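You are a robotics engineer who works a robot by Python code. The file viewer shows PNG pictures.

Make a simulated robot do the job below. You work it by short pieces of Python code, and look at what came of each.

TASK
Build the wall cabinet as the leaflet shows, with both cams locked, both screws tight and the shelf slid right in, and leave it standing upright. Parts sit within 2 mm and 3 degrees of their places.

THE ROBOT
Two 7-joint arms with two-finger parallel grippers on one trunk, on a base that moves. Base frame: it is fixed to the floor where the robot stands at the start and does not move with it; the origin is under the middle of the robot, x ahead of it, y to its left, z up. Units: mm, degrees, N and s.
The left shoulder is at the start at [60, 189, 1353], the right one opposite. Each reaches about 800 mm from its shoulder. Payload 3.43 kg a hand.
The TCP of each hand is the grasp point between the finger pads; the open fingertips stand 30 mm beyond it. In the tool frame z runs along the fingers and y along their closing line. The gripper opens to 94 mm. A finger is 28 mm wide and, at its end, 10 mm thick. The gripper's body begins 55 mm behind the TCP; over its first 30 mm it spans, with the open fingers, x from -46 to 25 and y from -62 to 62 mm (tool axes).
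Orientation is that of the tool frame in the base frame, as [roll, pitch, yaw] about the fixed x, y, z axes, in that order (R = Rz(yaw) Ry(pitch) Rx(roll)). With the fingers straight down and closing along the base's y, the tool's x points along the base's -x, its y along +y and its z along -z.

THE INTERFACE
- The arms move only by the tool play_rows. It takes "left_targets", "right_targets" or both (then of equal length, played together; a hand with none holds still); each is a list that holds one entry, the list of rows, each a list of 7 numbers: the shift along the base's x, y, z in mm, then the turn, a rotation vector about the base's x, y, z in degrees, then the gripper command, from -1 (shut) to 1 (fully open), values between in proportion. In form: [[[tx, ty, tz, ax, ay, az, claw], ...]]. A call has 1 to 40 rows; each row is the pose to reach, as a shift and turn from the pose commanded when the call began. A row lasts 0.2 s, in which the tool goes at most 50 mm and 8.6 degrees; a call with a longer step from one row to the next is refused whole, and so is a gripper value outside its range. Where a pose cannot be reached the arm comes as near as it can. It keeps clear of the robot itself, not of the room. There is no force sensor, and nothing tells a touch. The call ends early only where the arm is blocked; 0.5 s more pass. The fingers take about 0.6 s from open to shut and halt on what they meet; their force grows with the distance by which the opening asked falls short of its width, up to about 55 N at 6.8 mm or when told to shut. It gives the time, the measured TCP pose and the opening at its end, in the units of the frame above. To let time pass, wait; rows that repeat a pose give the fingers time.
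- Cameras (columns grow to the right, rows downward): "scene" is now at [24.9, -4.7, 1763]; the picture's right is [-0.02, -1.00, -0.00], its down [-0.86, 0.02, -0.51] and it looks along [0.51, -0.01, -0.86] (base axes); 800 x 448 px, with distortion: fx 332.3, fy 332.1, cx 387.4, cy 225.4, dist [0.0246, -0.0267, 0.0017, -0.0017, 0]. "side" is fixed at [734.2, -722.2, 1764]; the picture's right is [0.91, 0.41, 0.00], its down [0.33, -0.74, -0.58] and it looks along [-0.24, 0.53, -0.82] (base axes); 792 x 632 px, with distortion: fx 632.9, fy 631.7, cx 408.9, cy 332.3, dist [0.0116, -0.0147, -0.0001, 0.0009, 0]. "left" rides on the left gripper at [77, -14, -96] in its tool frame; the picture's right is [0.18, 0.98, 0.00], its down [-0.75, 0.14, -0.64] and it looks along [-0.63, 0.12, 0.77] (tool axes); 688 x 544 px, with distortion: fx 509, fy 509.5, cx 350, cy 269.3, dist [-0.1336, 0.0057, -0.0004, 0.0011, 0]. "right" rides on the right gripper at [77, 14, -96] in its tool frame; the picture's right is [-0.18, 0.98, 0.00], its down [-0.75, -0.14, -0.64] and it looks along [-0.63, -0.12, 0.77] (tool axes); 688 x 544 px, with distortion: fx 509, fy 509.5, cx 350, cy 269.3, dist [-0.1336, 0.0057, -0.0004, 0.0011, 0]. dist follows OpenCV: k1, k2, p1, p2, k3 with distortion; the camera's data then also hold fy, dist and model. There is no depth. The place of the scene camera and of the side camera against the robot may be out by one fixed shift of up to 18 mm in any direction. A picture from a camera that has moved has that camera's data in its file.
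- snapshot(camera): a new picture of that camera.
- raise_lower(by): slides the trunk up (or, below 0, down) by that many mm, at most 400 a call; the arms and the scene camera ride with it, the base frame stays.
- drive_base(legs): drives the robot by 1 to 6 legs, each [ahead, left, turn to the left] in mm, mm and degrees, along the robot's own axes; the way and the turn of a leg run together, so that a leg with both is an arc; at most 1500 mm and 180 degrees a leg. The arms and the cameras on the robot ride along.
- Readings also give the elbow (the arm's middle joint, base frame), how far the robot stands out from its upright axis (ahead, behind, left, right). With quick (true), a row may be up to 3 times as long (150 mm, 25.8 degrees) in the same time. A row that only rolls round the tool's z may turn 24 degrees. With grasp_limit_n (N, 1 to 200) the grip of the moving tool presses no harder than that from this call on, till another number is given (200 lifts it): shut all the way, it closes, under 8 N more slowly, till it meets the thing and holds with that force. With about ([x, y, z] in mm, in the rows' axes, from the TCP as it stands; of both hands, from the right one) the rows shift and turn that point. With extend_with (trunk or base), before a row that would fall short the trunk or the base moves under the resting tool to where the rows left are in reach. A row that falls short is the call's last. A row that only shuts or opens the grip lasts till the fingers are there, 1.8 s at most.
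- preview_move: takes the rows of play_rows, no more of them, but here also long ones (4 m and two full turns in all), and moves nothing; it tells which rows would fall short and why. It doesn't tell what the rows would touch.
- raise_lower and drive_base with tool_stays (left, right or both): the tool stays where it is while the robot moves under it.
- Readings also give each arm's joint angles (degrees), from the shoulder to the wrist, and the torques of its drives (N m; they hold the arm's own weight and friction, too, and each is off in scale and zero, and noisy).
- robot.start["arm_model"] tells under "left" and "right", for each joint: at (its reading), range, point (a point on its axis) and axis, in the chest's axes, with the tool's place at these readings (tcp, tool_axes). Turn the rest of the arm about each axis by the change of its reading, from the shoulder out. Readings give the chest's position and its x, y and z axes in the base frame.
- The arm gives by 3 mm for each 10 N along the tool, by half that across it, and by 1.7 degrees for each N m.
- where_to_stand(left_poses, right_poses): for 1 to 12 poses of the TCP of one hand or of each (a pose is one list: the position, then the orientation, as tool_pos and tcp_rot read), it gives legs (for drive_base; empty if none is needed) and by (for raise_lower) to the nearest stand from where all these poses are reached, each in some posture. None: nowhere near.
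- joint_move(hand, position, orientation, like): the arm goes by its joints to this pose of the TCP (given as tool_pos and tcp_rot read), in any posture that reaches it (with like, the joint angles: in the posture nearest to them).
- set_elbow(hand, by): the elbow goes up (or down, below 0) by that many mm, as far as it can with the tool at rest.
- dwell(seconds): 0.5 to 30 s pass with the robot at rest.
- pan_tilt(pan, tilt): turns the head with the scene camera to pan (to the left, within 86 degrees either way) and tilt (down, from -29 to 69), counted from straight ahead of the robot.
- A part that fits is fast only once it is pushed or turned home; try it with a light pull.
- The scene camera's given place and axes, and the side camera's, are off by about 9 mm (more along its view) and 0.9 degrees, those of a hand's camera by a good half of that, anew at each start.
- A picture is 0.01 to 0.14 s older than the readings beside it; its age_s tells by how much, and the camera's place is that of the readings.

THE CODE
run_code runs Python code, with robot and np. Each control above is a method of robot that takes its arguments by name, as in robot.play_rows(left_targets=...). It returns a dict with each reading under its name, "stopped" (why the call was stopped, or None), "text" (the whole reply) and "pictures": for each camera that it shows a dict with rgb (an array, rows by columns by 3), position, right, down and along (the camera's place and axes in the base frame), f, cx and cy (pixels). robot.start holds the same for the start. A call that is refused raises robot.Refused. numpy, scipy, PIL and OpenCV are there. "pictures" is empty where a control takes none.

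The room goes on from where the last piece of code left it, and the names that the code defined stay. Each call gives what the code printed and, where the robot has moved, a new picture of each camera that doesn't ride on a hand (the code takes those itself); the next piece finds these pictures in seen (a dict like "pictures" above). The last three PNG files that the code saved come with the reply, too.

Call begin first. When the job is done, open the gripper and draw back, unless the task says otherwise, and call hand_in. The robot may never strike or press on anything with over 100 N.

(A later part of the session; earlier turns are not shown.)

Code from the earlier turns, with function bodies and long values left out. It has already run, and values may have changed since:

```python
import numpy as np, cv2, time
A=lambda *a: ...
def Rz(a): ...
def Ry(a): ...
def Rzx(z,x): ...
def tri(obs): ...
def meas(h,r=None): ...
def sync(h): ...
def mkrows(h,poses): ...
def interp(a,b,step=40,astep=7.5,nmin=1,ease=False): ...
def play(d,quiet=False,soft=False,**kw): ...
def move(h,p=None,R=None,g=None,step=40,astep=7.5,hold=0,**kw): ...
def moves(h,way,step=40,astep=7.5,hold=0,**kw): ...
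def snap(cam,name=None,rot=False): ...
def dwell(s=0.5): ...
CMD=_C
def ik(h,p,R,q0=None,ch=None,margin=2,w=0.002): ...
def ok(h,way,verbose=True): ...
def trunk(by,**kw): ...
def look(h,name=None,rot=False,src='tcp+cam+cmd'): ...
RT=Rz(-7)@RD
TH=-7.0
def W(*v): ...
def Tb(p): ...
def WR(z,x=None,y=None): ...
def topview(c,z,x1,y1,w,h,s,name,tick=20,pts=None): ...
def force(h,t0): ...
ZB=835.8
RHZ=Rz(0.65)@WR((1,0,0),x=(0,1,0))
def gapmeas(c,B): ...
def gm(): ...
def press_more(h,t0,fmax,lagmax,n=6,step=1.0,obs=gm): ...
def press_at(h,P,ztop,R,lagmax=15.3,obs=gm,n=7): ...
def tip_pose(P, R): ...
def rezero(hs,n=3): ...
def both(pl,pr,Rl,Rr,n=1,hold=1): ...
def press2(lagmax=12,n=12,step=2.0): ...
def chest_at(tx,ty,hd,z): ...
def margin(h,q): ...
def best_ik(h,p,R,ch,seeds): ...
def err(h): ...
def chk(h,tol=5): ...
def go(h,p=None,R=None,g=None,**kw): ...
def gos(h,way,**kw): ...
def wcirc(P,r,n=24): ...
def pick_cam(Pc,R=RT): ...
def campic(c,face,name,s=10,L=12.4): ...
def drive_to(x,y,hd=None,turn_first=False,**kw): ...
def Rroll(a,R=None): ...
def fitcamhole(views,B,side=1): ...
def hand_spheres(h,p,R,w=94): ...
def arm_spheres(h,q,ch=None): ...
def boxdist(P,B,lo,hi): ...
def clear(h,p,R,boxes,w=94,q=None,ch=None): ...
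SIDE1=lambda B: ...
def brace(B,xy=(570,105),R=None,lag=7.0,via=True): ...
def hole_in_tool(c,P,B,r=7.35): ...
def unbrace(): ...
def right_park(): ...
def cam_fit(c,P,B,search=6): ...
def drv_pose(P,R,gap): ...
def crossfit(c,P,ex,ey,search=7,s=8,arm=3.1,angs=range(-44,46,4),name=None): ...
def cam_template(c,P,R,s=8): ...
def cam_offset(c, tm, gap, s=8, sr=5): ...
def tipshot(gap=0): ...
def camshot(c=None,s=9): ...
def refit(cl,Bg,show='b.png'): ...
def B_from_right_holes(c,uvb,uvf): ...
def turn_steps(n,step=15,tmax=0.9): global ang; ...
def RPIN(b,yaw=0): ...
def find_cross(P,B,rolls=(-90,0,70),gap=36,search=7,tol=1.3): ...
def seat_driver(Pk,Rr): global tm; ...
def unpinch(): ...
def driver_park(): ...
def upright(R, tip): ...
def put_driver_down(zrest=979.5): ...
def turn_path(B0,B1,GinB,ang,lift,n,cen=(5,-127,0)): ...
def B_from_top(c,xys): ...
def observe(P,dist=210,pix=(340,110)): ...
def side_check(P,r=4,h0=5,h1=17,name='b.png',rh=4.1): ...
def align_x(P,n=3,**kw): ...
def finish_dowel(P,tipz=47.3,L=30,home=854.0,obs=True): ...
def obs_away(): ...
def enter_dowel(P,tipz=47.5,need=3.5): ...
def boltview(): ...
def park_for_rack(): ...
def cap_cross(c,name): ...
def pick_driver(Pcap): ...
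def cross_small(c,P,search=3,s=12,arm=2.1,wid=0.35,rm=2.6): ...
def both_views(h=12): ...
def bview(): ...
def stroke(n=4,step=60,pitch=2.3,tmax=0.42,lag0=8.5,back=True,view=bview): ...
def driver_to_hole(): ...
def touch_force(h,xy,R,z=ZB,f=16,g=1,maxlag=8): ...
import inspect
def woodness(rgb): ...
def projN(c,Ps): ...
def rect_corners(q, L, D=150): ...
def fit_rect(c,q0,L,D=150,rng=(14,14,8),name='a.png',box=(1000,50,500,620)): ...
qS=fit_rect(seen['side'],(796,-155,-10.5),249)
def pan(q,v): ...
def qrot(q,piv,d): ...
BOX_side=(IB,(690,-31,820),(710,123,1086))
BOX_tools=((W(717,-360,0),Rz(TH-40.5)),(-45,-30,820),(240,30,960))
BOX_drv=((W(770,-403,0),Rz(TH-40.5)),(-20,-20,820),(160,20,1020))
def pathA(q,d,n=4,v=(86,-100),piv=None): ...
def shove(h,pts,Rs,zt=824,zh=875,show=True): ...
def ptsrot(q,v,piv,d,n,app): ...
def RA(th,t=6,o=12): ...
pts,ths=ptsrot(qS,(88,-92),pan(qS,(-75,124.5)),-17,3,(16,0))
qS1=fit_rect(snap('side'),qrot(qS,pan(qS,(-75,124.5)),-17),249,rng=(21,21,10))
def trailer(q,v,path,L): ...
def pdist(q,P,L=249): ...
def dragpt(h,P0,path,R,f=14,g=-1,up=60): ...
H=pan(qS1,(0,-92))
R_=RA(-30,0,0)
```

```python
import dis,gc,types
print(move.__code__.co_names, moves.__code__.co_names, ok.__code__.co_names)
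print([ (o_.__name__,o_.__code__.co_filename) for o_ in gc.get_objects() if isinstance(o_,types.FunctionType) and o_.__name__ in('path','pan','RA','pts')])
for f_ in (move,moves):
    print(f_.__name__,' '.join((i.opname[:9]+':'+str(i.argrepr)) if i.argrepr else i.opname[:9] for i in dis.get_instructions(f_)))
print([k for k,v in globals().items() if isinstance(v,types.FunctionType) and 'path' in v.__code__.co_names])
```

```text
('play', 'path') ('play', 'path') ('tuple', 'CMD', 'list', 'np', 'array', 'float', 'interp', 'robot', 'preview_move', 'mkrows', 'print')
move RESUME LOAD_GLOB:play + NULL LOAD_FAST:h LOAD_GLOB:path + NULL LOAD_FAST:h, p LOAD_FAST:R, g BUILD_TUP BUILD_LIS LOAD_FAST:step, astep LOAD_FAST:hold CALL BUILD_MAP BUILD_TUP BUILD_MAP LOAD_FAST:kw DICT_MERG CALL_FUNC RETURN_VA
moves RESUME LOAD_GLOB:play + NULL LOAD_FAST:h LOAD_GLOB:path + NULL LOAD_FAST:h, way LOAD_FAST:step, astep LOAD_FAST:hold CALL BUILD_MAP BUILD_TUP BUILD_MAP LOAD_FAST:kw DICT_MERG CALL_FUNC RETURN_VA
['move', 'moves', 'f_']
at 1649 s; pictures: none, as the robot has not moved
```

```python
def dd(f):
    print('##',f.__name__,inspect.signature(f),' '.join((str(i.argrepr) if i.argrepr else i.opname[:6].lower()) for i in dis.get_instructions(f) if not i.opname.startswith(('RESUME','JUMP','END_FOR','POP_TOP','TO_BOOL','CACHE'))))
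for f_ in (ok,interp,play,mkrows): dd(f_)
```

```text
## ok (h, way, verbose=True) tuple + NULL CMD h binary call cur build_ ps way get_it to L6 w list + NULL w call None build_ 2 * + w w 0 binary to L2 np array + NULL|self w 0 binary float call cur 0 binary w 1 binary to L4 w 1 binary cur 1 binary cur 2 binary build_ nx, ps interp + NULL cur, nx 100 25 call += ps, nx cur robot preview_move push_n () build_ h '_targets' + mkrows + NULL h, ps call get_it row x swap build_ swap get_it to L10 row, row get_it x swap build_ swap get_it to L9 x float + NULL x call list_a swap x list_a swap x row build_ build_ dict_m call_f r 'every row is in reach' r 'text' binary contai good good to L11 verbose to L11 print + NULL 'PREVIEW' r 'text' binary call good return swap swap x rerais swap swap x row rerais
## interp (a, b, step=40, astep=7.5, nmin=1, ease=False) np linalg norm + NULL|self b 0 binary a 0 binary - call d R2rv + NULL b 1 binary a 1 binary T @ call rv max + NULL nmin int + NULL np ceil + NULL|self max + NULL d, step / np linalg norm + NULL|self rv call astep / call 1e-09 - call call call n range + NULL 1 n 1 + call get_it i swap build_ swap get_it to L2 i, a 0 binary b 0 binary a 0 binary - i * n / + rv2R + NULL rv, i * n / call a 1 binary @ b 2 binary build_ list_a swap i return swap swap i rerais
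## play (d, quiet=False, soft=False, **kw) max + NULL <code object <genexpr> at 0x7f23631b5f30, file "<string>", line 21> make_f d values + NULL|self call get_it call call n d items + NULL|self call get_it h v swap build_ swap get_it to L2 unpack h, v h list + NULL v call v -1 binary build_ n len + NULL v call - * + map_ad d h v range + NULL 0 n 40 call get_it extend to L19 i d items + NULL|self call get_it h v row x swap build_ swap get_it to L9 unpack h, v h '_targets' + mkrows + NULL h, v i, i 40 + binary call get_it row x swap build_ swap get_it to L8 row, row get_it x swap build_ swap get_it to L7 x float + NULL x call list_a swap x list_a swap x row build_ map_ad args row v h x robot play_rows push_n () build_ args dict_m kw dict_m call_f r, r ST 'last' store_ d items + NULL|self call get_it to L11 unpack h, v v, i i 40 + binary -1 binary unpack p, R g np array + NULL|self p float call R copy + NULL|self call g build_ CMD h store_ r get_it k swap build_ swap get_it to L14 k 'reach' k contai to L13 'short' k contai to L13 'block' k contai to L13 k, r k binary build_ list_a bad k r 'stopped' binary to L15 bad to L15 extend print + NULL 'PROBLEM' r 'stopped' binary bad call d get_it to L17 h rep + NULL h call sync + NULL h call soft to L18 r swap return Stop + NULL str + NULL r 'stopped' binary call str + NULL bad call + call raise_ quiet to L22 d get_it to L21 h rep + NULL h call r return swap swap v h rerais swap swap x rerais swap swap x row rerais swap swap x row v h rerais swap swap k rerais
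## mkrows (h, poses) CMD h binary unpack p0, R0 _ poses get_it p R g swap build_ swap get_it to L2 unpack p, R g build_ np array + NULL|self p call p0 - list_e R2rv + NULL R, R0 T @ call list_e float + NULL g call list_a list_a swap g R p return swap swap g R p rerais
at 1649 s; pictures: none, as the robot has not moved
```

```python
def path(h,way,step=40,astep=7.5,hold=0):
    cur=tuple(CMD[h]); ps=[]
    for w in way:
        w=list(w)+[None]*2
        nx=(np.array(w[0],float) if w[0] is not None else cur[0], w[1] if w[1] is not None else cur[1], w[2] if w[2] is not None else cur[2])
        ps+=interp(cur,nx,step,astep); cur=nx
    return ps+[ps[-1]]*hold
del f_
FUNCS={k:v for k,v in globals().items() if isinstance(v,types.FunctionType) and len(k)>1}
def fixfn():
    G=globals()
    for k,v in FUNCS.items():
        if not callable(G.get(k)): print('restored',k); G[k]=v
    FUNCS.update({k:v for k,v in G.items() if isinstance(v,types.FunctionType) and len(k)>1})
used=set()
for k,v in FUNCS.items(): used|=set(v.__code__.co_names)
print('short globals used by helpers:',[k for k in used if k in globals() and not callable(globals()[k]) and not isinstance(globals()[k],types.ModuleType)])
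go('right',CMD['right'][0]+W(0,25,15),quiet=True)
dragpt('right',H,[(680,-215),(640,-197)],R_)
qS2=fit_rect(snap('side'),trailer(qS1,(0,-92),[(640,-197)],200)[-1],249,rng=(21,21,10))
```

```text
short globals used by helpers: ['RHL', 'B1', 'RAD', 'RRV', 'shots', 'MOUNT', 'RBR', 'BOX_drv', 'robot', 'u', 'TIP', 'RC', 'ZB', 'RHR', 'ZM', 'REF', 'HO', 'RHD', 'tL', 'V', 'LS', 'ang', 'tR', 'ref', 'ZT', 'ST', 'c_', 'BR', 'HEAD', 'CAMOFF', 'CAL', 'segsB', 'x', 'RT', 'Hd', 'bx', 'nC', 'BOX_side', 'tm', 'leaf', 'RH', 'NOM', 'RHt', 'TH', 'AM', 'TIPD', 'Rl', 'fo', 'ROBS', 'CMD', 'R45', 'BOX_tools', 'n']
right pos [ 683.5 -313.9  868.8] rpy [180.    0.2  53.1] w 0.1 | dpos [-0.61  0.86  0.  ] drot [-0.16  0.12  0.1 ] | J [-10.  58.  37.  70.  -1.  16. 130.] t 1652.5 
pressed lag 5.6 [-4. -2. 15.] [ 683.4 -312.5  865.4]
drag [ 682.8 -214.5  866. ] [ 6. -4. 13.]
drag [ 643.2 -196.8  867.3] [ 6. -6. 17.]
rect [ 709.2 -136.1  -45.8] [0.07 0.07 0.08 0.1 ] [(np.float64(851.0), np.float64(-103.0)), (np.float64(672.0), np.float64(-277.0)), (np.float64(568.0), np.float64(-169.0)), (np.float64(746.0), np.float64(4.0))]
at 1660 s; pictures: scene, side, a.png
```

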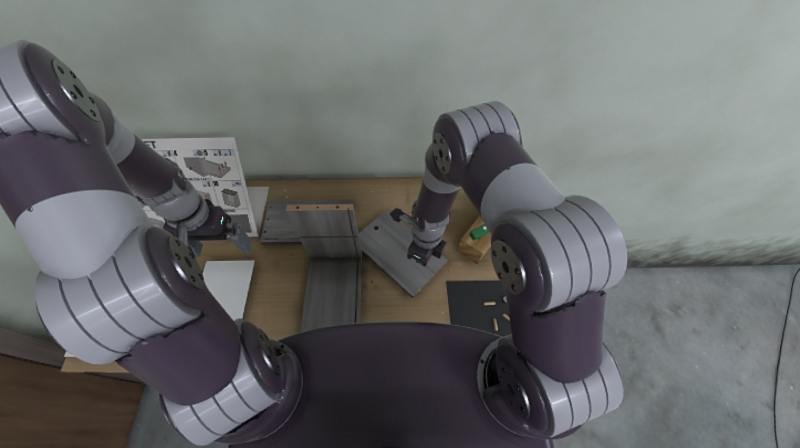

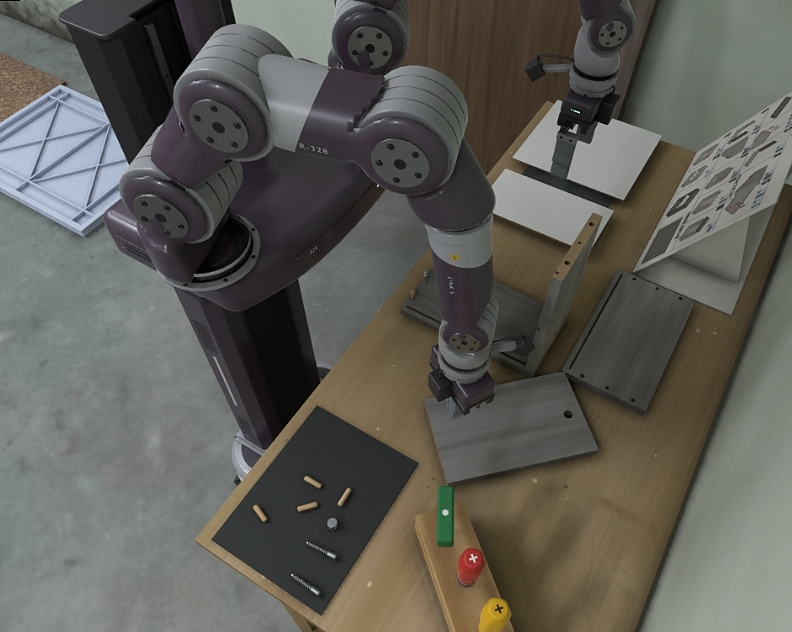

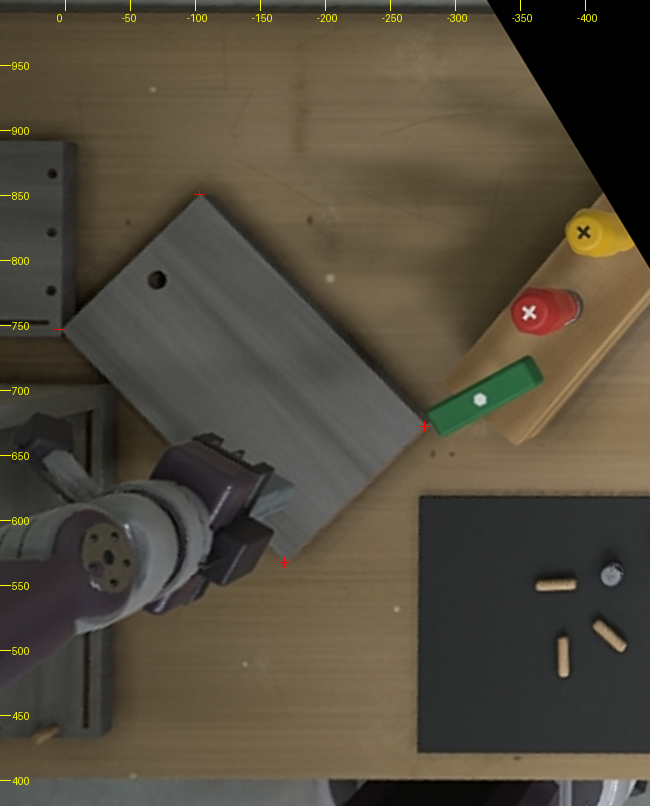

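```python
def chkpts(h,Ps,R,z=866):
    for P in Ps:
        p=W(P[0],P[1],z); r=ik(h,p,R); print(np.round(P),r[0].round(),round(r[1],1),clear(h,p,R,[BOX_side,BOX_tools,BOX_drv],w=0,q=r[0]))
H=pan(qS2,(12,72)); R_=RA(-45,0,0)
tg=[(800,-128),(822,-158)]
chkpts('right',[H]+tg,R_)
print(trailer(qS2,(12,72),tg,-196)[-1])
```

```text
[769. -95.] [-24.  76.  20.  51.   0.  34. 159.] 0.0 [22, 159, 208]
[ 800 -128] [-19.  80.  16.  46.   0.  38. 154.] 0.0 [67, 148, 179]
[ 822 -158] [-15.  84.  13.  42.   0.  41. 150.] 0.0 [104, 139, 157]
[ 882.6  -117.31  133.34]
at 1660 s; pictures: none, as the robot has not moved
```

```python
R_=RA(-30,0,0)
H=pan(qS2,(15,72)); tg=[(800,-128),(822,-158)]
chkpts('right',[H],R_,z=916)
go('right',W(720,-170,930),R_,quiet=True)
dragpt('right',H,tg,R_)
qS3=fit_rect(snap('side'),(745,-165,-68),249,rng=(21,21,10))
```

```text
[771. -97.] [-24.  66.  23.  56.   0.  35. 143.] 0.0 [24, 170, 212]
right pos [ 753.2 -188.4  869.3] rpy [179.9   0.4  53. ] w 0.1 | dpos [-0.55  1.55  0.5 ] drot [-0.38  0.16  0.  ] | J [-24.  74.  22.  49.  -0.  35. 144.] t 1663.9 
pressed lag 6.8 [-1. -1. 13.] [ 754.6 -187.   866.6]
drag [ 800.3 -125.7  866.4] [-4.  3. 14.]
drag [ 822.7 -156.4  866.8] [-4.  4. 14.]
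rect [ 755.1 -185.6  -55.2] [0.06 0.06 0.12 0.06] [(np.float64(900.0), np.float64(-176.0)), (np.float64(696.0), np.float64(-318.0)), (np.float64(610.0), np.float64(-195.0)), (np.float64(814.0), np.float64(-53.0))]
at 1672 s; pictures: scene, side, a.png
```

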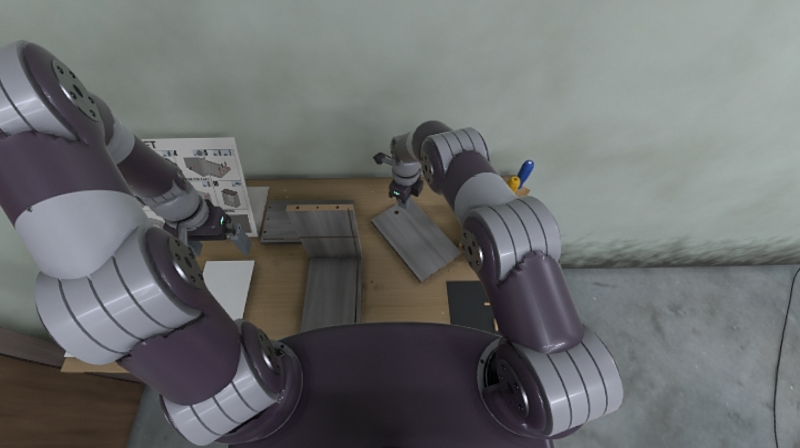

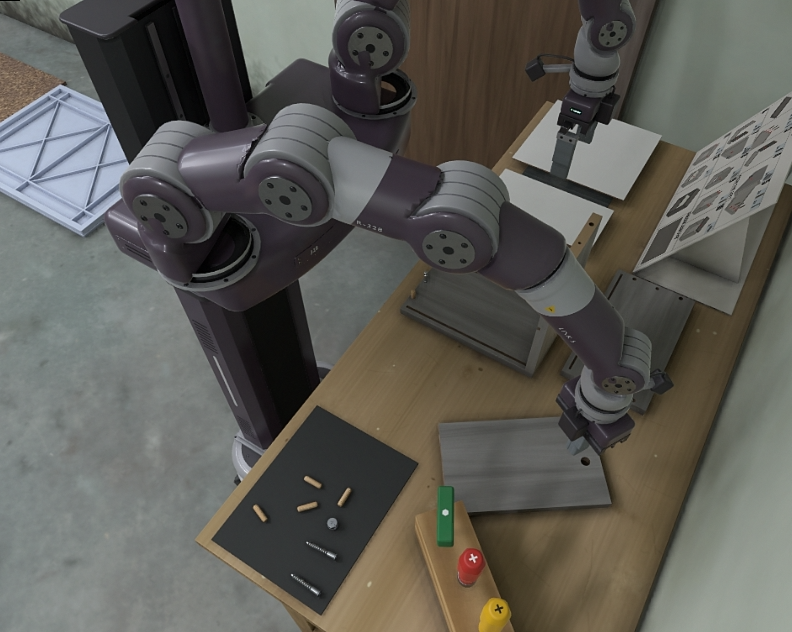

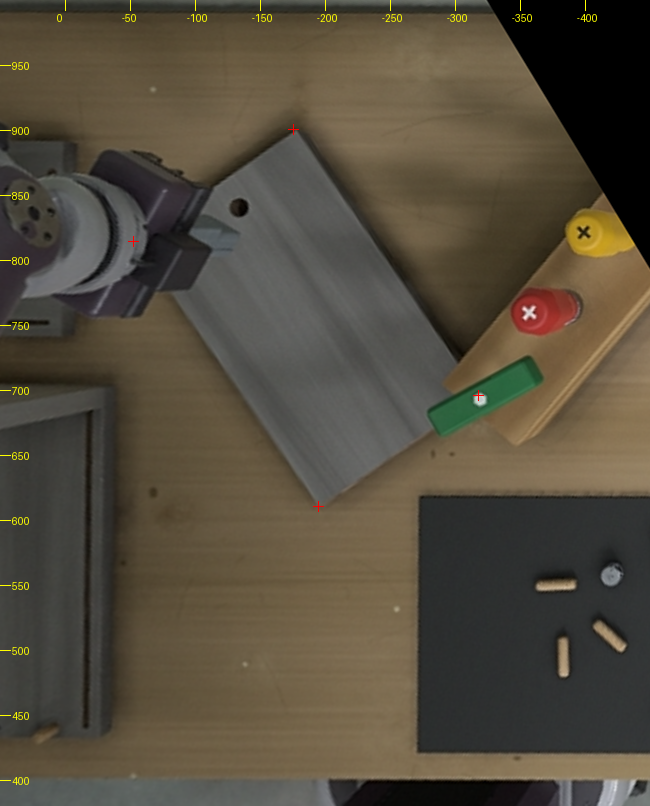

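```python
def simdrag(q,v,pth):
  for L_ in(190,260):
    o=trailer(q,v,pth,L_)
    print(pth,L_,'end',o[-1].round(),'rack',round(min(pdist(q,(707,-312)) for q in o)),'mat',round(min(pdist(q,(617,-268)) for q in o)),'asm',round(min(pdist(q,(708,-29)) for q in o)),'maxy',[round(max(c[1] for c in rect_corners(q,249))) for q in o[::12]],'miny',[round(min(c[1] for c in rect_corners(q,249))) for q in o[::12]])
print(pan(qS3,(0,-102)))
simdrag(qS3,(0,-102),[(645,-205),(605,-165),(550,-145)])
simdrag(qS3,(0,-102),[(640,-205),(600,-175),(520,-150)])
R_=RA(-5,0,0)
chkpts('right',[pan(qS3,(0,-102))],R_); chkpts('right',[(600,-175)],RA(-25,0,0));chkpts('right',[(520,-150)],RA(-35,0,0)); chkpts('right',[(520,-150)],RA(-35,0,-15))
```

```text
[ 671.33 -243.85]
[(645, -205), (605, -165), (550, -145)] 190 end [ 652. -146.  -90.] rack 1 mat 6 asm 42 maxy [-53, -53, -59, -66, -70] miny [-318, -292, -266, -241, -228]
[(645, -205), (605, -165), (550, -145)] 260 end [ 651. -133.  -83.] rack 1 mat 10 asm 21 maxy [-53, -45, -41, -40, -42] miny [-318, -292, -266, -242, -230]
[(640, -205), (600, -175), (520, -150)] 190 end [ 622. -151.  -91.] rack 1 mat 1 asm 48 maxy [-53, -55, -61, -68, -74, -77] miny [-318, -294, -271, -251, -239, -227]
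[(640, -205), (600, -175), (520, -150)] 260 end [ 621. -139.  -84.] rack 1 mat 3 asm 25 maxy [-53, -46, -44, -45, -48, -50] miny [-318, -293, -271, -251, -240, -229]
[ 671. -244.] [ -8.  52.  43.  77.   1.   7. 102.] 0.0 [91, 14, 92]
[ 600 -175] [-23.  49.  46.  87.  -3.  -2. 141.] 0.0 [46, 94, 188]
[ 520 -150] [-36.  45.  54.  93.  -1. -12. 162.] 0.0 [87, 174, 267]
[ 520 -150] [-25.  35.  73.  72.  62.  15.  88.] 0.0 [75, 151, 230]
at 1672 s; pictures: none, as the robot has not moved
```

```python
go('right',W(800,-200,935),RA(-5,0,0),quiet=True)
drive_to(113,-106)
pth=[(656,-212),(628,-178),(590,-157),(540,-148)]
simdrag(qS3,(0,-102),pth)
def dragpath(h,P0,pth,Rs,f=12,g=-1,up=60):
    go(h,W(P0[0],P0[1],ZB+30+50),Rs[0],g=g,quiet=True)
    t0=touch_force(h,P0,Rs[0],f=f,g=g,maxlag=6); z=CMD[h][0][2]
    for P,R in zip(pth,Rs[1:]):
        move(h,W(P[0],P[1],z),R,step=7,astep=3,quiet=True); print('drag',Tb(meas(h)[0]).round(1),force(h,t0).round())
    m=meas(h)[0]; move(h,A(m[0],m[1],m[2]+6),step=4,quiet=True); move(h,CMD[h][0]+A(0,0,up),quiet=True)
Rs=[RA(t,0,0) for t in(-5,-14,-25,-33,-37)]
for P_,R_ in zip([pan(qS3,(0,-102))]+pth,Rs): chkpts('right',[P_],R_)
dragpath('right',pan(qS3,(0,-102)),pth,Rs)
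qS4=fit_rect(snap('side'),(642,-140,-86),249,rng=(21,21,10))
```

```text
base [94.6, -122.8, -7.1] chest [102.8, -118.8, 1287.0] None []
base(table) (array([ 108.96, -110.34]), -7.1) L [ 457.76  248.24 1093.2 ] R [ 649.1  -197.47  936.1 ]
[(656, -212), (628, -178), (590, -157), (540, -148)] 190 end [ 642. -147.  -89.] rack 1 mat 12 asm 42 maxy [-53, -51, -56, -63, -68] miny [-318, -290, -263, -243, -230]
[(656, -212), (628, -178), (590, -157), (540, -148)] 260 end [ 641. -135.  -82.] rack 1 mat 16 asm 21 maxy [-53, -42, -38, -39, -41] miny [-318, -289, -263, -244, -232]
[ 671. -244.] [ -6.  78.  19.  46.   0.  37. 100.] 0.0 [91, 14, 92]
[ 656 -212] [-10.  75.  21.  49.   0.  34. 113.] 0.0 [64, 37, 124]
[ 628 -178] [-14.  71.  26.  54.   0.  30. 129.] 0.0 [39, 76, 168]
[ 590 -157] [-18.  65.  31.  61.   0.  23. 141.] 0.0 [37, 116, 210]
[ 540 -148] [-22.  58.  37.  70.   0.  15. 148.] 0.0 [68, 161, 254]
right pos [ 634.2 -325.3  869.8] rpy [180.    0.1  78. ] w 0.1 | dpos [-2.41 -1.45  1.  ] drot [-0.1   0.02 -0.  ] | J [ -6.  77.  20.  46.  -0.  37. 101.] t 1679.3 
pressed lag 7.0 [-5.  1. 13.] [ 635.1 -325.9  866.8]
drag [ 658.5 -213.9  866.8] [ 4. -5. 11.]
drag [ 630.6 -180.5  865.9] [ 5. -5. 11.]
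drag [ 595.3 -156.3  865.2] [ 6. -4. 13.]
drag [ 543.4 -148.   866.3] [ 4. -1. 18.]
rect [ 646.2 -147.7  -88.9] [0.09 0.05 0.13 0.11] [(np.float64(772.0), np.float64(-220.0)), (np.float64(523.0), np.float64(-225.0)), (np.float64(520.0), np.float64(-75.0)), (np.float64(769.0), np.float64(-70.0))]
at 1691 s; pictures: scene, side, a.png
```

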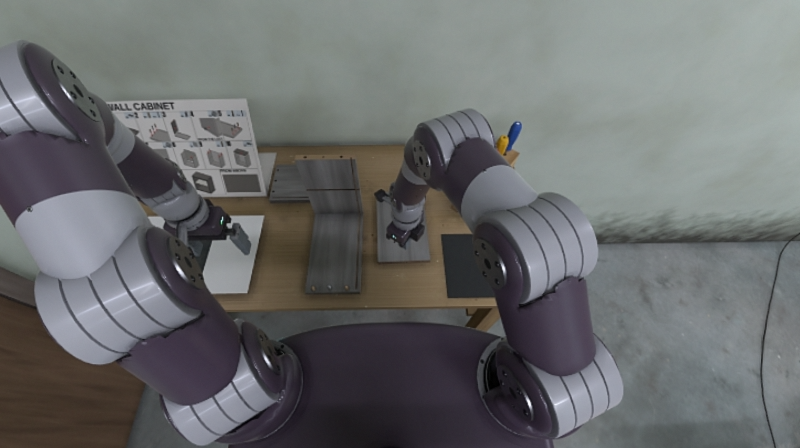

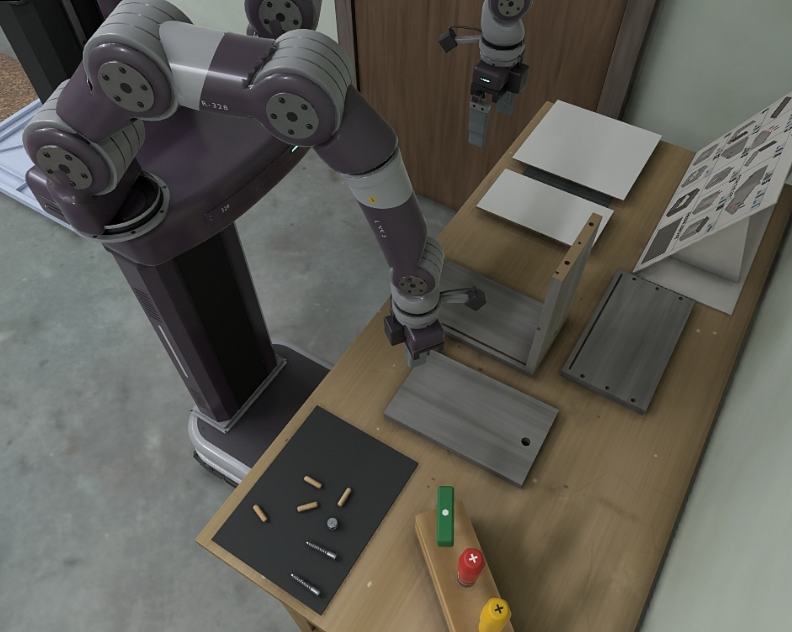

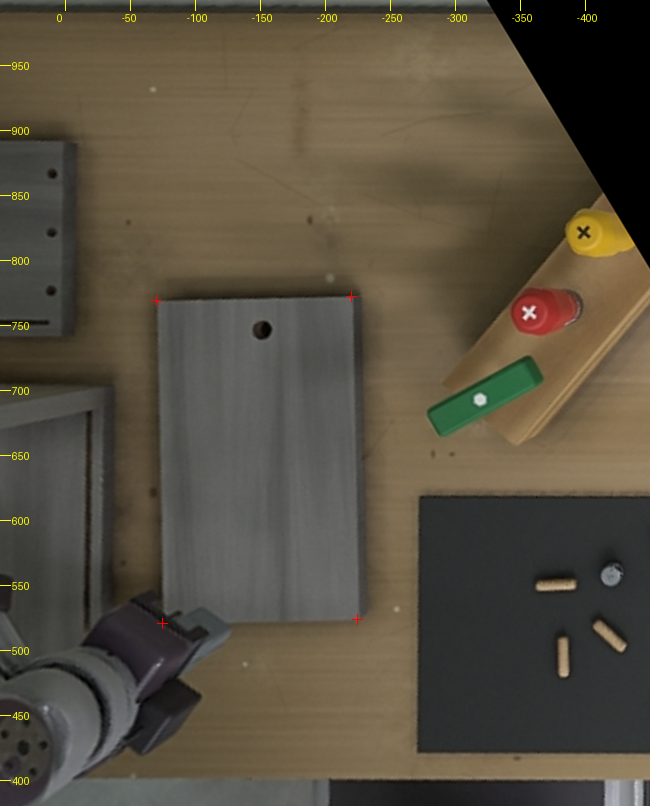

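```python
go('right',W(600,-190,940),RT,g=1,quiet=True)
drive_to(5,-60)
for P_ in[(625,-148),(445,-150)]: chkpts('right',[P_],RT)
dragpath('right',(626,-148),[(535,-149),(444,-150)],[RT]*3,f=15,g=1)
qS5=fit_rect(snap('side'),(467,-150,-89),249,rng=(14,14,6),box=(800,150,500,500))
```

```text
base [2.1, -56.1, -7.1] chest [6.4, -57.1, 1286.6] None []
base(table) (array([  9.03, -55.51]), -7.1) L [ 353.84  297.84 1092.8 ] R [ 497.43 -141.33  938.8 ]
[ 625 -148] [-10. 106. -12.  31.   0.  53.  10.] 7.8 [60, 104, 194]
[ 445 -150] [-14.  57.  39.  71.   1.  14.  13.] 0.0 [208, 227, 320]
PREVIEW right hand would fall short: row 1 (row 1: joint 6 at its end (1 is at the shoulder); short by 25.0 mm and 0.0 degrees; the last pose is in reach with the trunk moved by -50.0 mm; with extend_with the robot looks for a place from which the rows are in reach)
Traceback (most recent call last):
  File "code211", line 4, in <module>
    dragpath('right',(626,-148),[(535,-149),(444,-150)],[RT]*3,f=15,g=1)
    ~~~~~~~~^^^^^^^^^^^^^^^^^^^^^^^^^^^^^^^^^^^^^^^^^^^^^^^^^^^^^^^^^^^^
  File "code210", line 7, in dragpath
    t0=touch_force(h,P0,Rs[0],f=f,g=g,maxlag=6); z=CMD[h][0][2]
  File "code192", line 5, in touch_force
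    go(h,W(xy[0],xy[1],z+30+25),R,g=g,quiet=True,hold=1)
    ~~^^^^^^^^^^^^^^^^^^^^^^^^^^^^^^^^^^^^^^^^^^^^^^^^^^
  File "code109", line 8, in go
    if not ok(h,[(p,R)]): raise Stop('preview')
                          ^^^^^^^^^^^^^^^^^^^^^
Stop: preview
at 1700 s; pictures: scene, side
```

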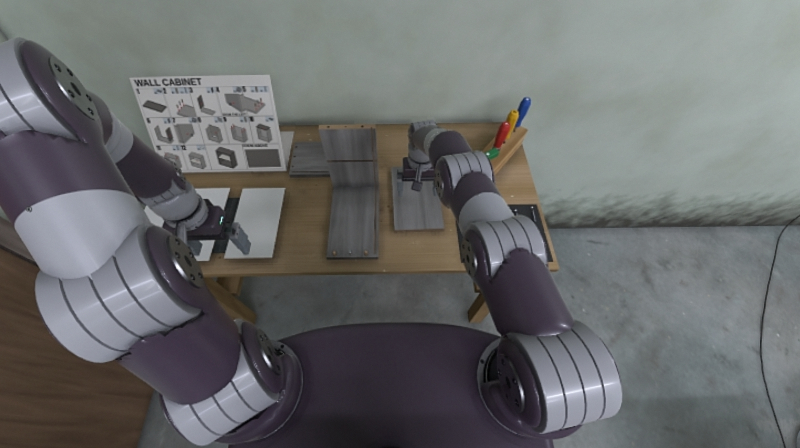

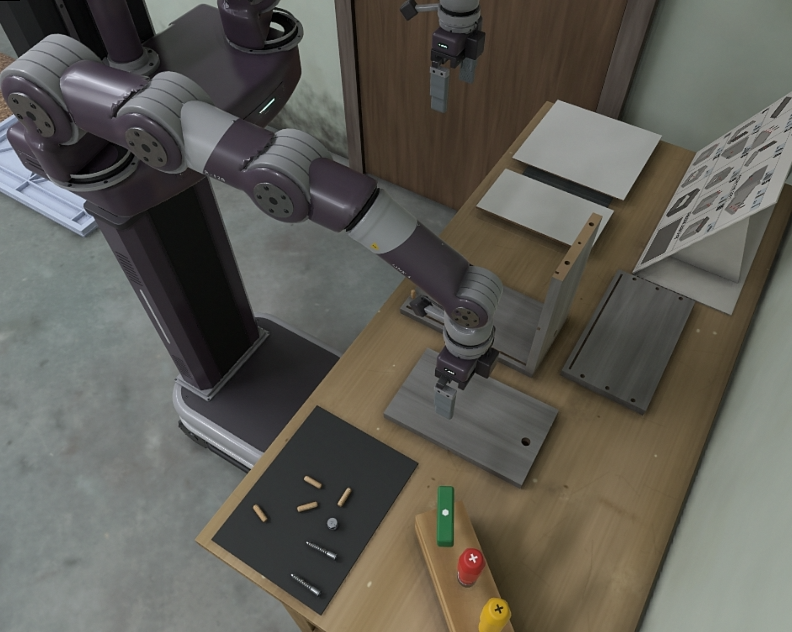

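```python
dragpath('right',(585,-148),[(525,-149),(462,-149.5)],[RT]*3,f=15,g=1,up=40)
dragpath('right',(505,-149),[(443,-149.5)],[RT]*2,f=15,g=1)
qS5=fit_rect(snap('side'),(467,-150,-89),249,rng=(14,14,6),box=(800,150,500,500))
```

```text
right pos [ 560.7 -218.4  869.1] rpy [-179.9   -0.2  172.9] w 94.0 | dpos [-1.9  -0.21  0.3 ] drot [-0.07  0.21 -0.1 ] | J [-11.  86.   6.  46.   0.  42.  11.] t 1702.4 
pressed lag 6.7 [-5. -0. 15.] [ 562.1 -217.8  866.5]
drag [ 527.5 -148.   866.4] [ 6. -4. 13.]
drag [ 464.  -147.5  866.6] [ 7. -2. 16.]
right pos [ 482.2 -208.1  868.6] rpy [-180.     0.1  173. ] w 94.0 | dpos [-0.88  1.33 -0.2 ] drot [-0.01 -0.1  -0.  ] | J [-13.  71.  14.  74.  -0.  21.  13.] t 1715.0 
pressed lag 6.2 [-5.  0. 14.] [ 482.7 -209.2  867.8]
drag [ 445.2 -149.2  865.7] [ 5. -1. 10.]
rect [ 476.5 -149.6  -89.2] [0.07 0.   0.1  0.12] [(np.float64(602.0), np.float64(-223.0)), (np.float64(353.0), np.float64(-226.0)), (np.float64(351.0), np.float64(-76.0)), (np.float64(600.0), np.float64(-73.0))]
at 1721 s; pictures: scene, side, a.png
```

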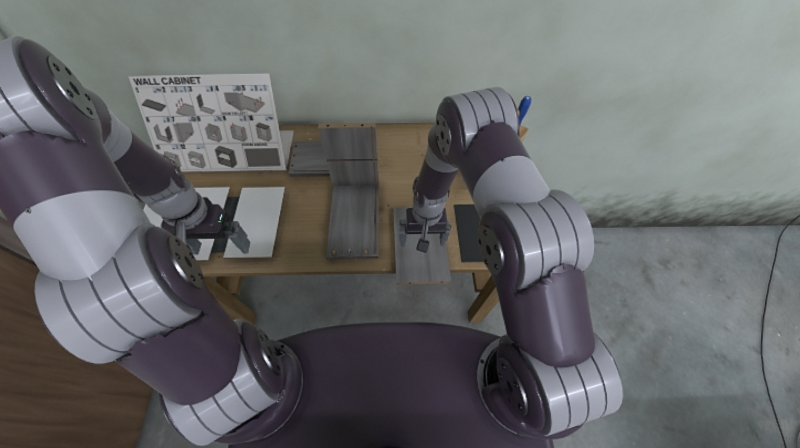

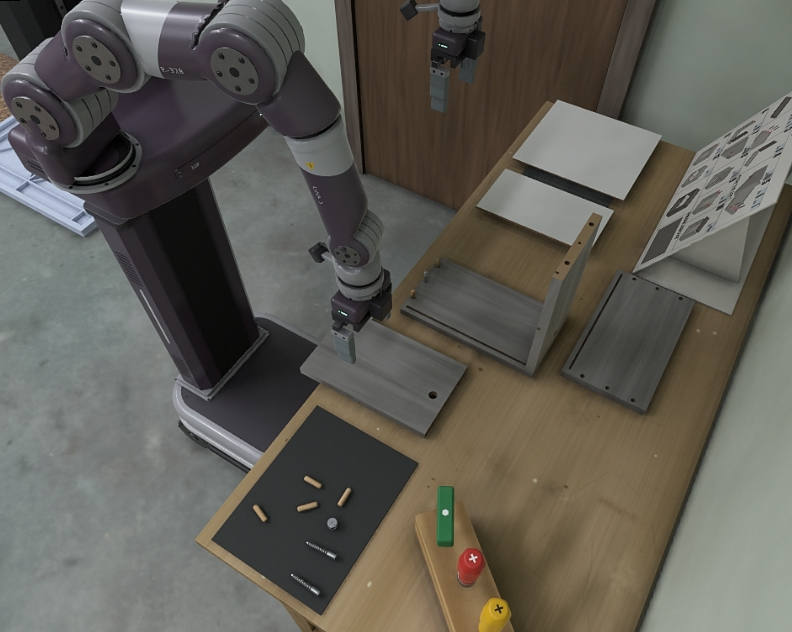

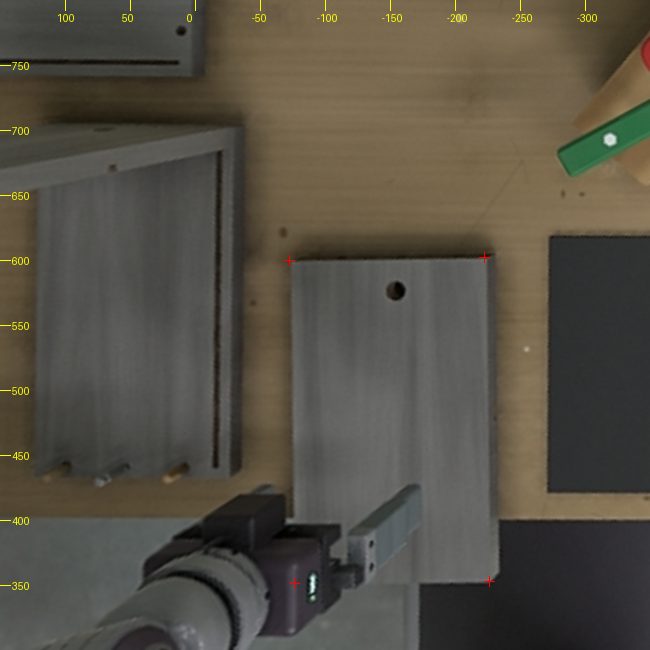

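```python
dragpath('right',(460,-149.5),[(443,-149.5)],[RT]*2,f=15,g=1)
qS5=fit_rect(snap('side'),(465,-150,-89),249,rng=(7,7,2),box=(800,150,500,500),name=None)
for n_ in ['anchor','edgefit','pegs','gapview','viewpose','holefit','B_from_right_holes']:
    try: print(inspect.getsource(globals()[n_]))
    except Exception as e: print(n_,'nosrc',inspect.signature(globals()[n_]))
```

```text
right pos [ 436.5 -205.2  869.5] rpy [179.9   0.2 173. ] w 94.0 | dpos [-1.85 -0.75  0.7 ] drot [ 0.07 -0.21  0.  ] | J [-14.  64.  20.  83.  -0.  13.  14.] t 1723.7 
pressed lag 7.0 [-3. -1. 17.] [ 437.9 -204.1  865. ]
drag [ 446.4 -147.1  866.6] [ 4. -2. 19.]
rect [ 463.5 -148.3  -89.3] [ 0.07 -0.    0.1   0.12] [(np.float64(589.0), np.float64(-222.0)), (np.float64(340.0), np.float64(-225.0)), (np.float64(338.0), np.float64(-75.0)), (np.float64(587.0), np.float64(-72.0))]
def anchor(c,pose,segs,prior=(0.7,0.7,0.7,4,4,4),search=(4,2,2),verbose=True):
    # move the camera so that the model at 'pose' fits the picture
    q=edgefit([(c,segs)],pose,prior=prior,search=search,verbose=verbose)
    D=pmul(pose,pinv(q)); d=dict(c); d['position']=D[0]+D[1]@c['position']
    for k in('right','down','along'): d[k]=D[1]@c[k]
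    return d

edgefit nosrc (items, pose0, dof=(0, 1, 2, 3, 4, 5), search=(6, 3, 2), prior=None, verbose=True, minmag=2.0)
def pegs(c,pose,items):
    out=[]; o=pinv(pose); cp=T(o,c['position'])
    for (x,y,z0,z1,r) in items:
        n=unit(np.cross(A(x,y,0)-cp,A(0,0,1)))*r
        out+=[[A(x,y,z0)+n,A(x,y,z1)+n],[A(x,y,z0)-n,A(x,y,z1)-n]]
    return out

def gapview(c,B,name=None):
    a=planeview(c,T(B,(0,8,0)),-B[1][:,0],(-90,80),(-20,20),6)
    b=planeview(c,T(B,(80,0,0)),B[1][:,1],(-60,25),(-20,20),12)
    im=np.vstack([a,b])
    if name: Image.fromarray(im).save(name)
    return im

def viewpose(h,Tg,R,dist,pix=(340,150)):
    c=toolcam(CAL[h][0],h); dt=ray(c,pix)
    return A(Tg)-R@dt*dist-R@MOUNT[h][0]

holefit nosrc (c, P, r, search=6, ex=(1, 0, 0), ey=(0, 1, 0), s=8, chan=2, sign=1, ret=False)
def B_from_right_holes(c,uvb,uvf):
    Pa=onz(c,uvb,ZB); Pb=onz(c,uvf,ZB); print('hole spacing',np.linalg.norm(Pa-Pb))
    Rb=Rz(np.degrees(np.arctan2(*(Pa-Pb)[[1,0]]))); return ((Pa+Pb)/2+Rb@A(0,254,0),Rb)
at 1730 s; pictures: scene, side
```

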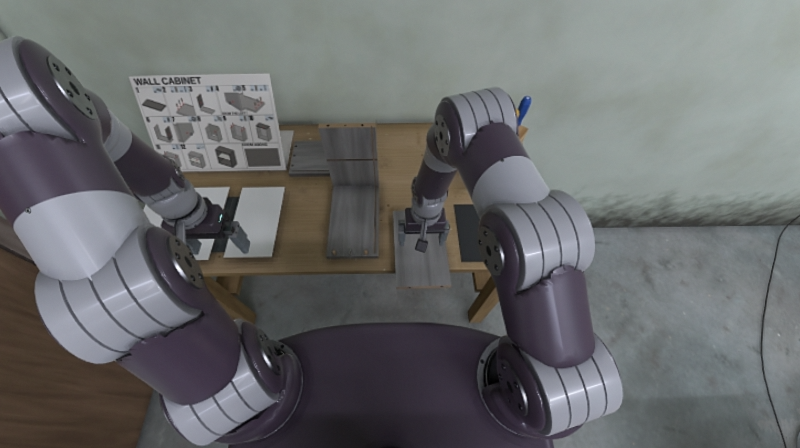

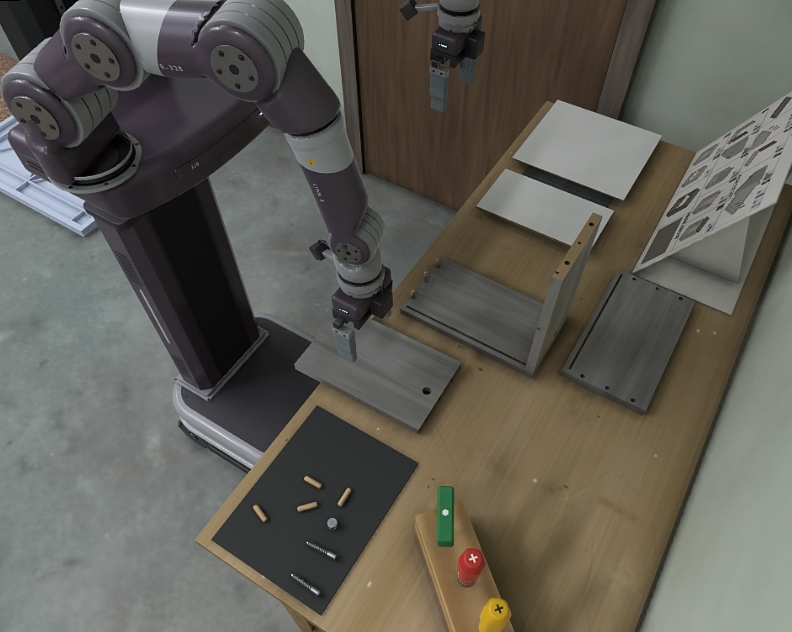

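```python
go('right',W(500,-170,960),RT,quiet=True)
drive_to(-160,36)
trunk(-15); dwell(0.8); sync('left'); sync('right')
print(RHZ, Rz(-TH)@RHZ)
RZ0=RA(0,0,0); RZ45=RA(0,0,45)
for p_,R_ in[(W(350,-153,960),RZ0),(W(320,-153,920),RZ45),(W(280,-153,828),RHZ),(W(359,-153,828),RHZ),(W(380,-153,960),RHZ)]:
    r=ik('right',p_,R_); print(r[0].round(),round(r[1],1))
go('right',W(350,-153,950),RZ0)
c1=look('right','a.png',rot=True)
```

```text
base [-153.9, 53.6, -7.2] chest [-152.7, 55.4, 1281.0] None []
base(table) (array([-159.19,   34.46]), -7.3) L [ 184.26  389.06 1093.  ] R [329.03 -78.59 959.9 ]
chest [-151.7, 54.0, 1266.7] None []
[[ 0.11  0.    0.99]
 [ 0.99  0.   -0.11]
 [ 0.    1.    0.  ]] [[-0.01  0.    1.  ]
 [ 1.    0.    0.01]
 [ 0.    1.    0.  ]]
[-0. 54. 14. 83.  0. 29. 90.] 0.0
[ -0.  48.  43.  97.  -0. -53.  90.] 0.0
[   1.   98.   45.   55.   -2. -108.   90.] 0.0
[  0. 101.  34.  50.  -1. -95.  90.] 0.0
[  0.  61.  61.  62.  -1. -93.  90.] 0.0
right pos [ 328.9 -194.5  950.2] rpy [-179.8    0.1   83.3] w 94.0 | dpos [0.15 0.01 0.2 ] drot [-0.08  0.21  0.3 ] | J [-0. 55. 16. 81. -0. 28. 90.] t 1739.2
at 1739 s; pictures: scene, side, a.png
```

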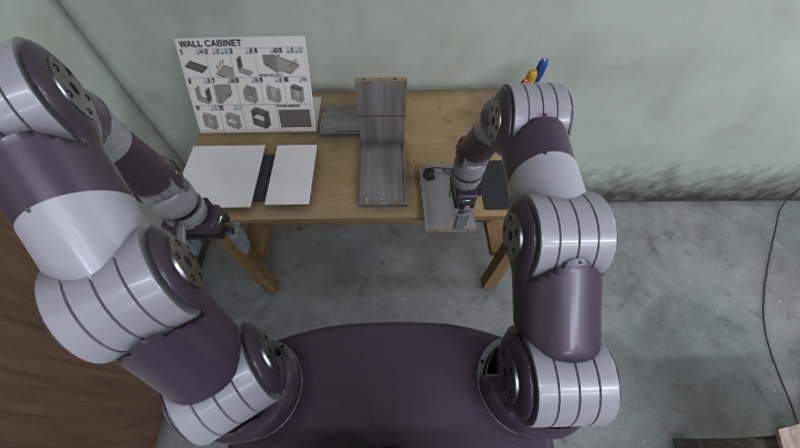

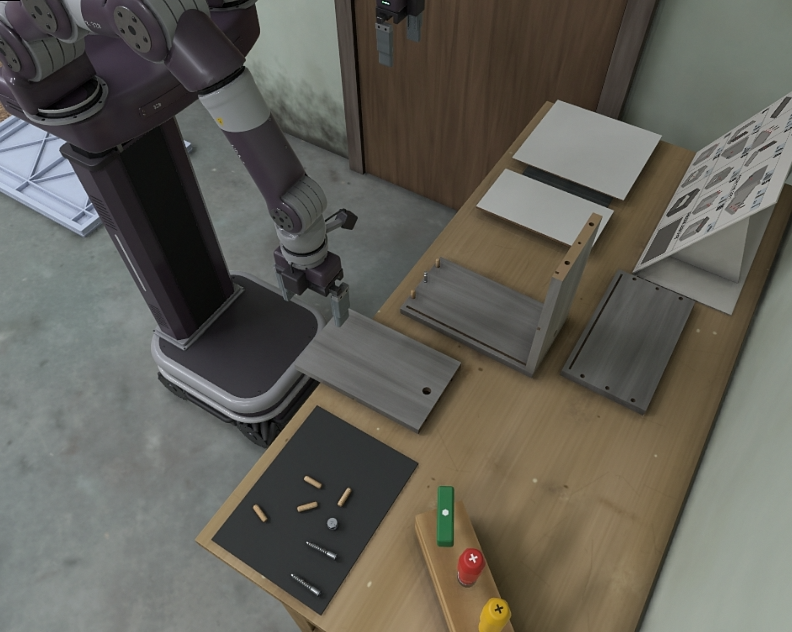

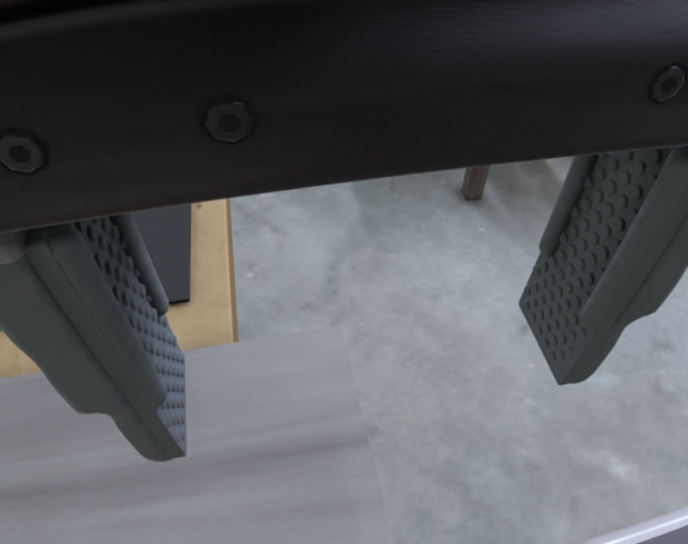

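```python
RHZ2=Rz(0.7)@WR((1,0,0),x=(0,1,0))
gos('right',[(W(300,-154,920),RZ45),(W(265,-154,870),RHZ2)])
c1=look('right','a.png')
go('right',W(262,-154,828.2),RHZ2,hold=2)
c2=look('right','b.png')
topview(c1,835.8,480,-50,200,170,4,'c.png')
```

```text
right pos [ 243.3 -186.2  869.1] rpy [90.1 -0.2 83.5] w 94.0 | dpos [-0.96 -1.05 -0.9 ] drot [ 0.21  0.08 -0.2 ] | J [   0.   74.   85.   33.   -1. -101.   90.] t 1742.6 
right pos [ 241.1 -183.7  828.4] rpy [90.2 -0.1 83.5] w 94.0 | dpos [-0.18  1.08  0.2 ] drot [ 0.12  0.19 -0.2 ] | J [   0.   88.   76.   26.   -1. -100.   90.] t 1744.2
at 1744 s; pictures: scene, side, a.png, b.png, c.png
```

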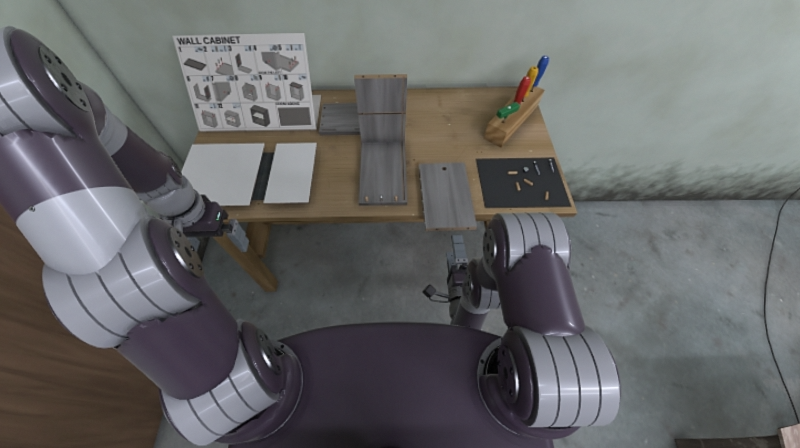

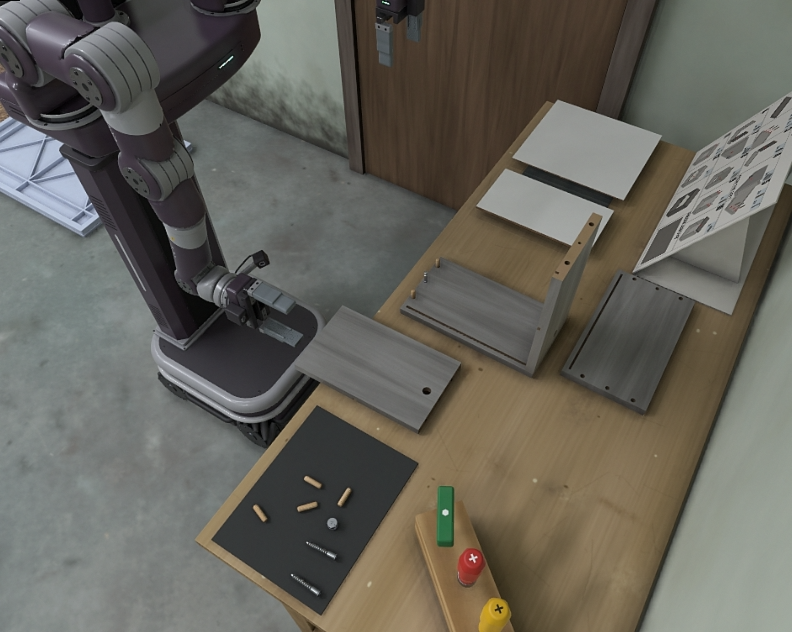

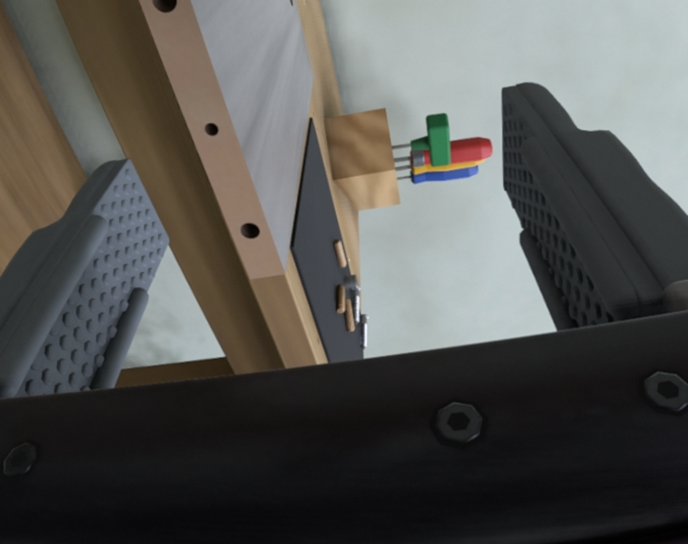

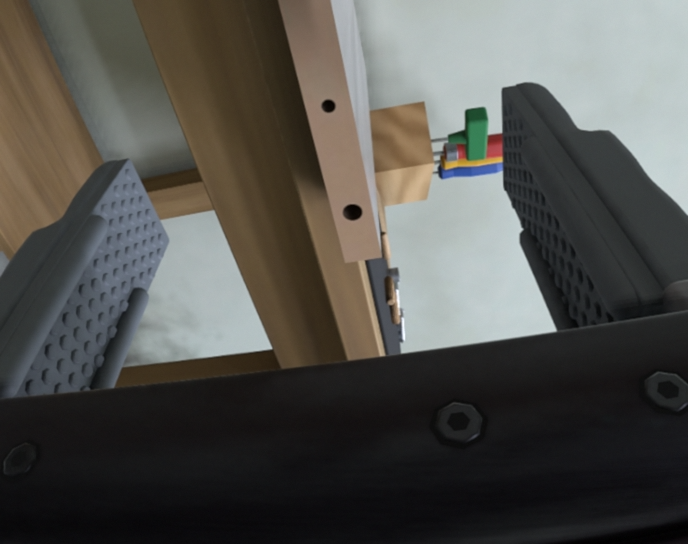

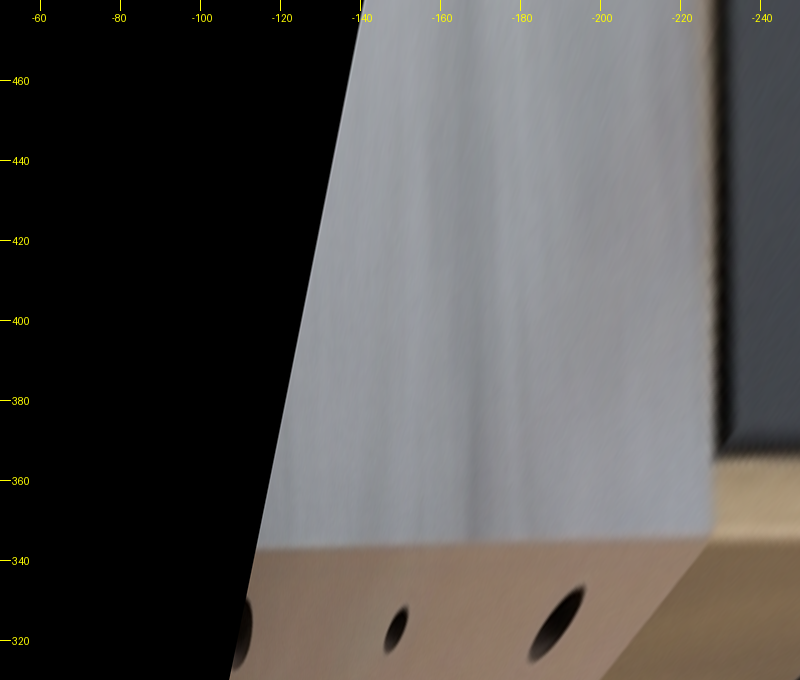

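```python
def blob(c,uv,r=14):
    g=c['rgb'].astype(float).mean(2); x0,y0=int(uv[0]),int(uv[1]); sub=g[max(y0-r,0):y0+r+1,max(x0-r,0):x0+r+1]
    th=(np.percentile(sub,80)+sub.min())/2; from scipy.ndimage import label
    lab,n=label(sub<th*1.12); k=lab[np.unravel_index(np.argmin(sub),sub.shape)]; yy,xx=np.nonzero(lab==k)
    return A(xx.mean()+max(x0-r,0),yy.mean()+max(y0-r,0))
m1,m2=blob(c1,(212,129)),blob(c2,(329,106)); f1,f2=blob(c1,(250,230)),blob(c2,(352,212))
print(m1,m2,f1,f2)
for ob in([(c1,m1),(c2,m2)],[(c1,f1),(c2,f2)]):
    t_=tri(ob); print(t_, Tb(t_[0] if isinstance(t_,tuple) else t_))
go('right',W(262,-110,900),RHZ2,hold=2,quiet=True)
c3=look('right','a.png')
topview(c3,835.8,620,-50,200,300,2.5,'c.png')
```

```text
[211.3  128.87] [328.11 105.74] [249.92 230.19] [352.22 211.67]
(array([ 319.46, -196.17,  828.99]), [0.12, 0.12]) [ 340.99 -155.78  828.99]
(array([ 314.72, -240.31,  829.29]), [0.18, 0.18]) [ 341.66 -200.17  829.29]
at 1745 s; pictures: scene, side, a.png, c.png
```

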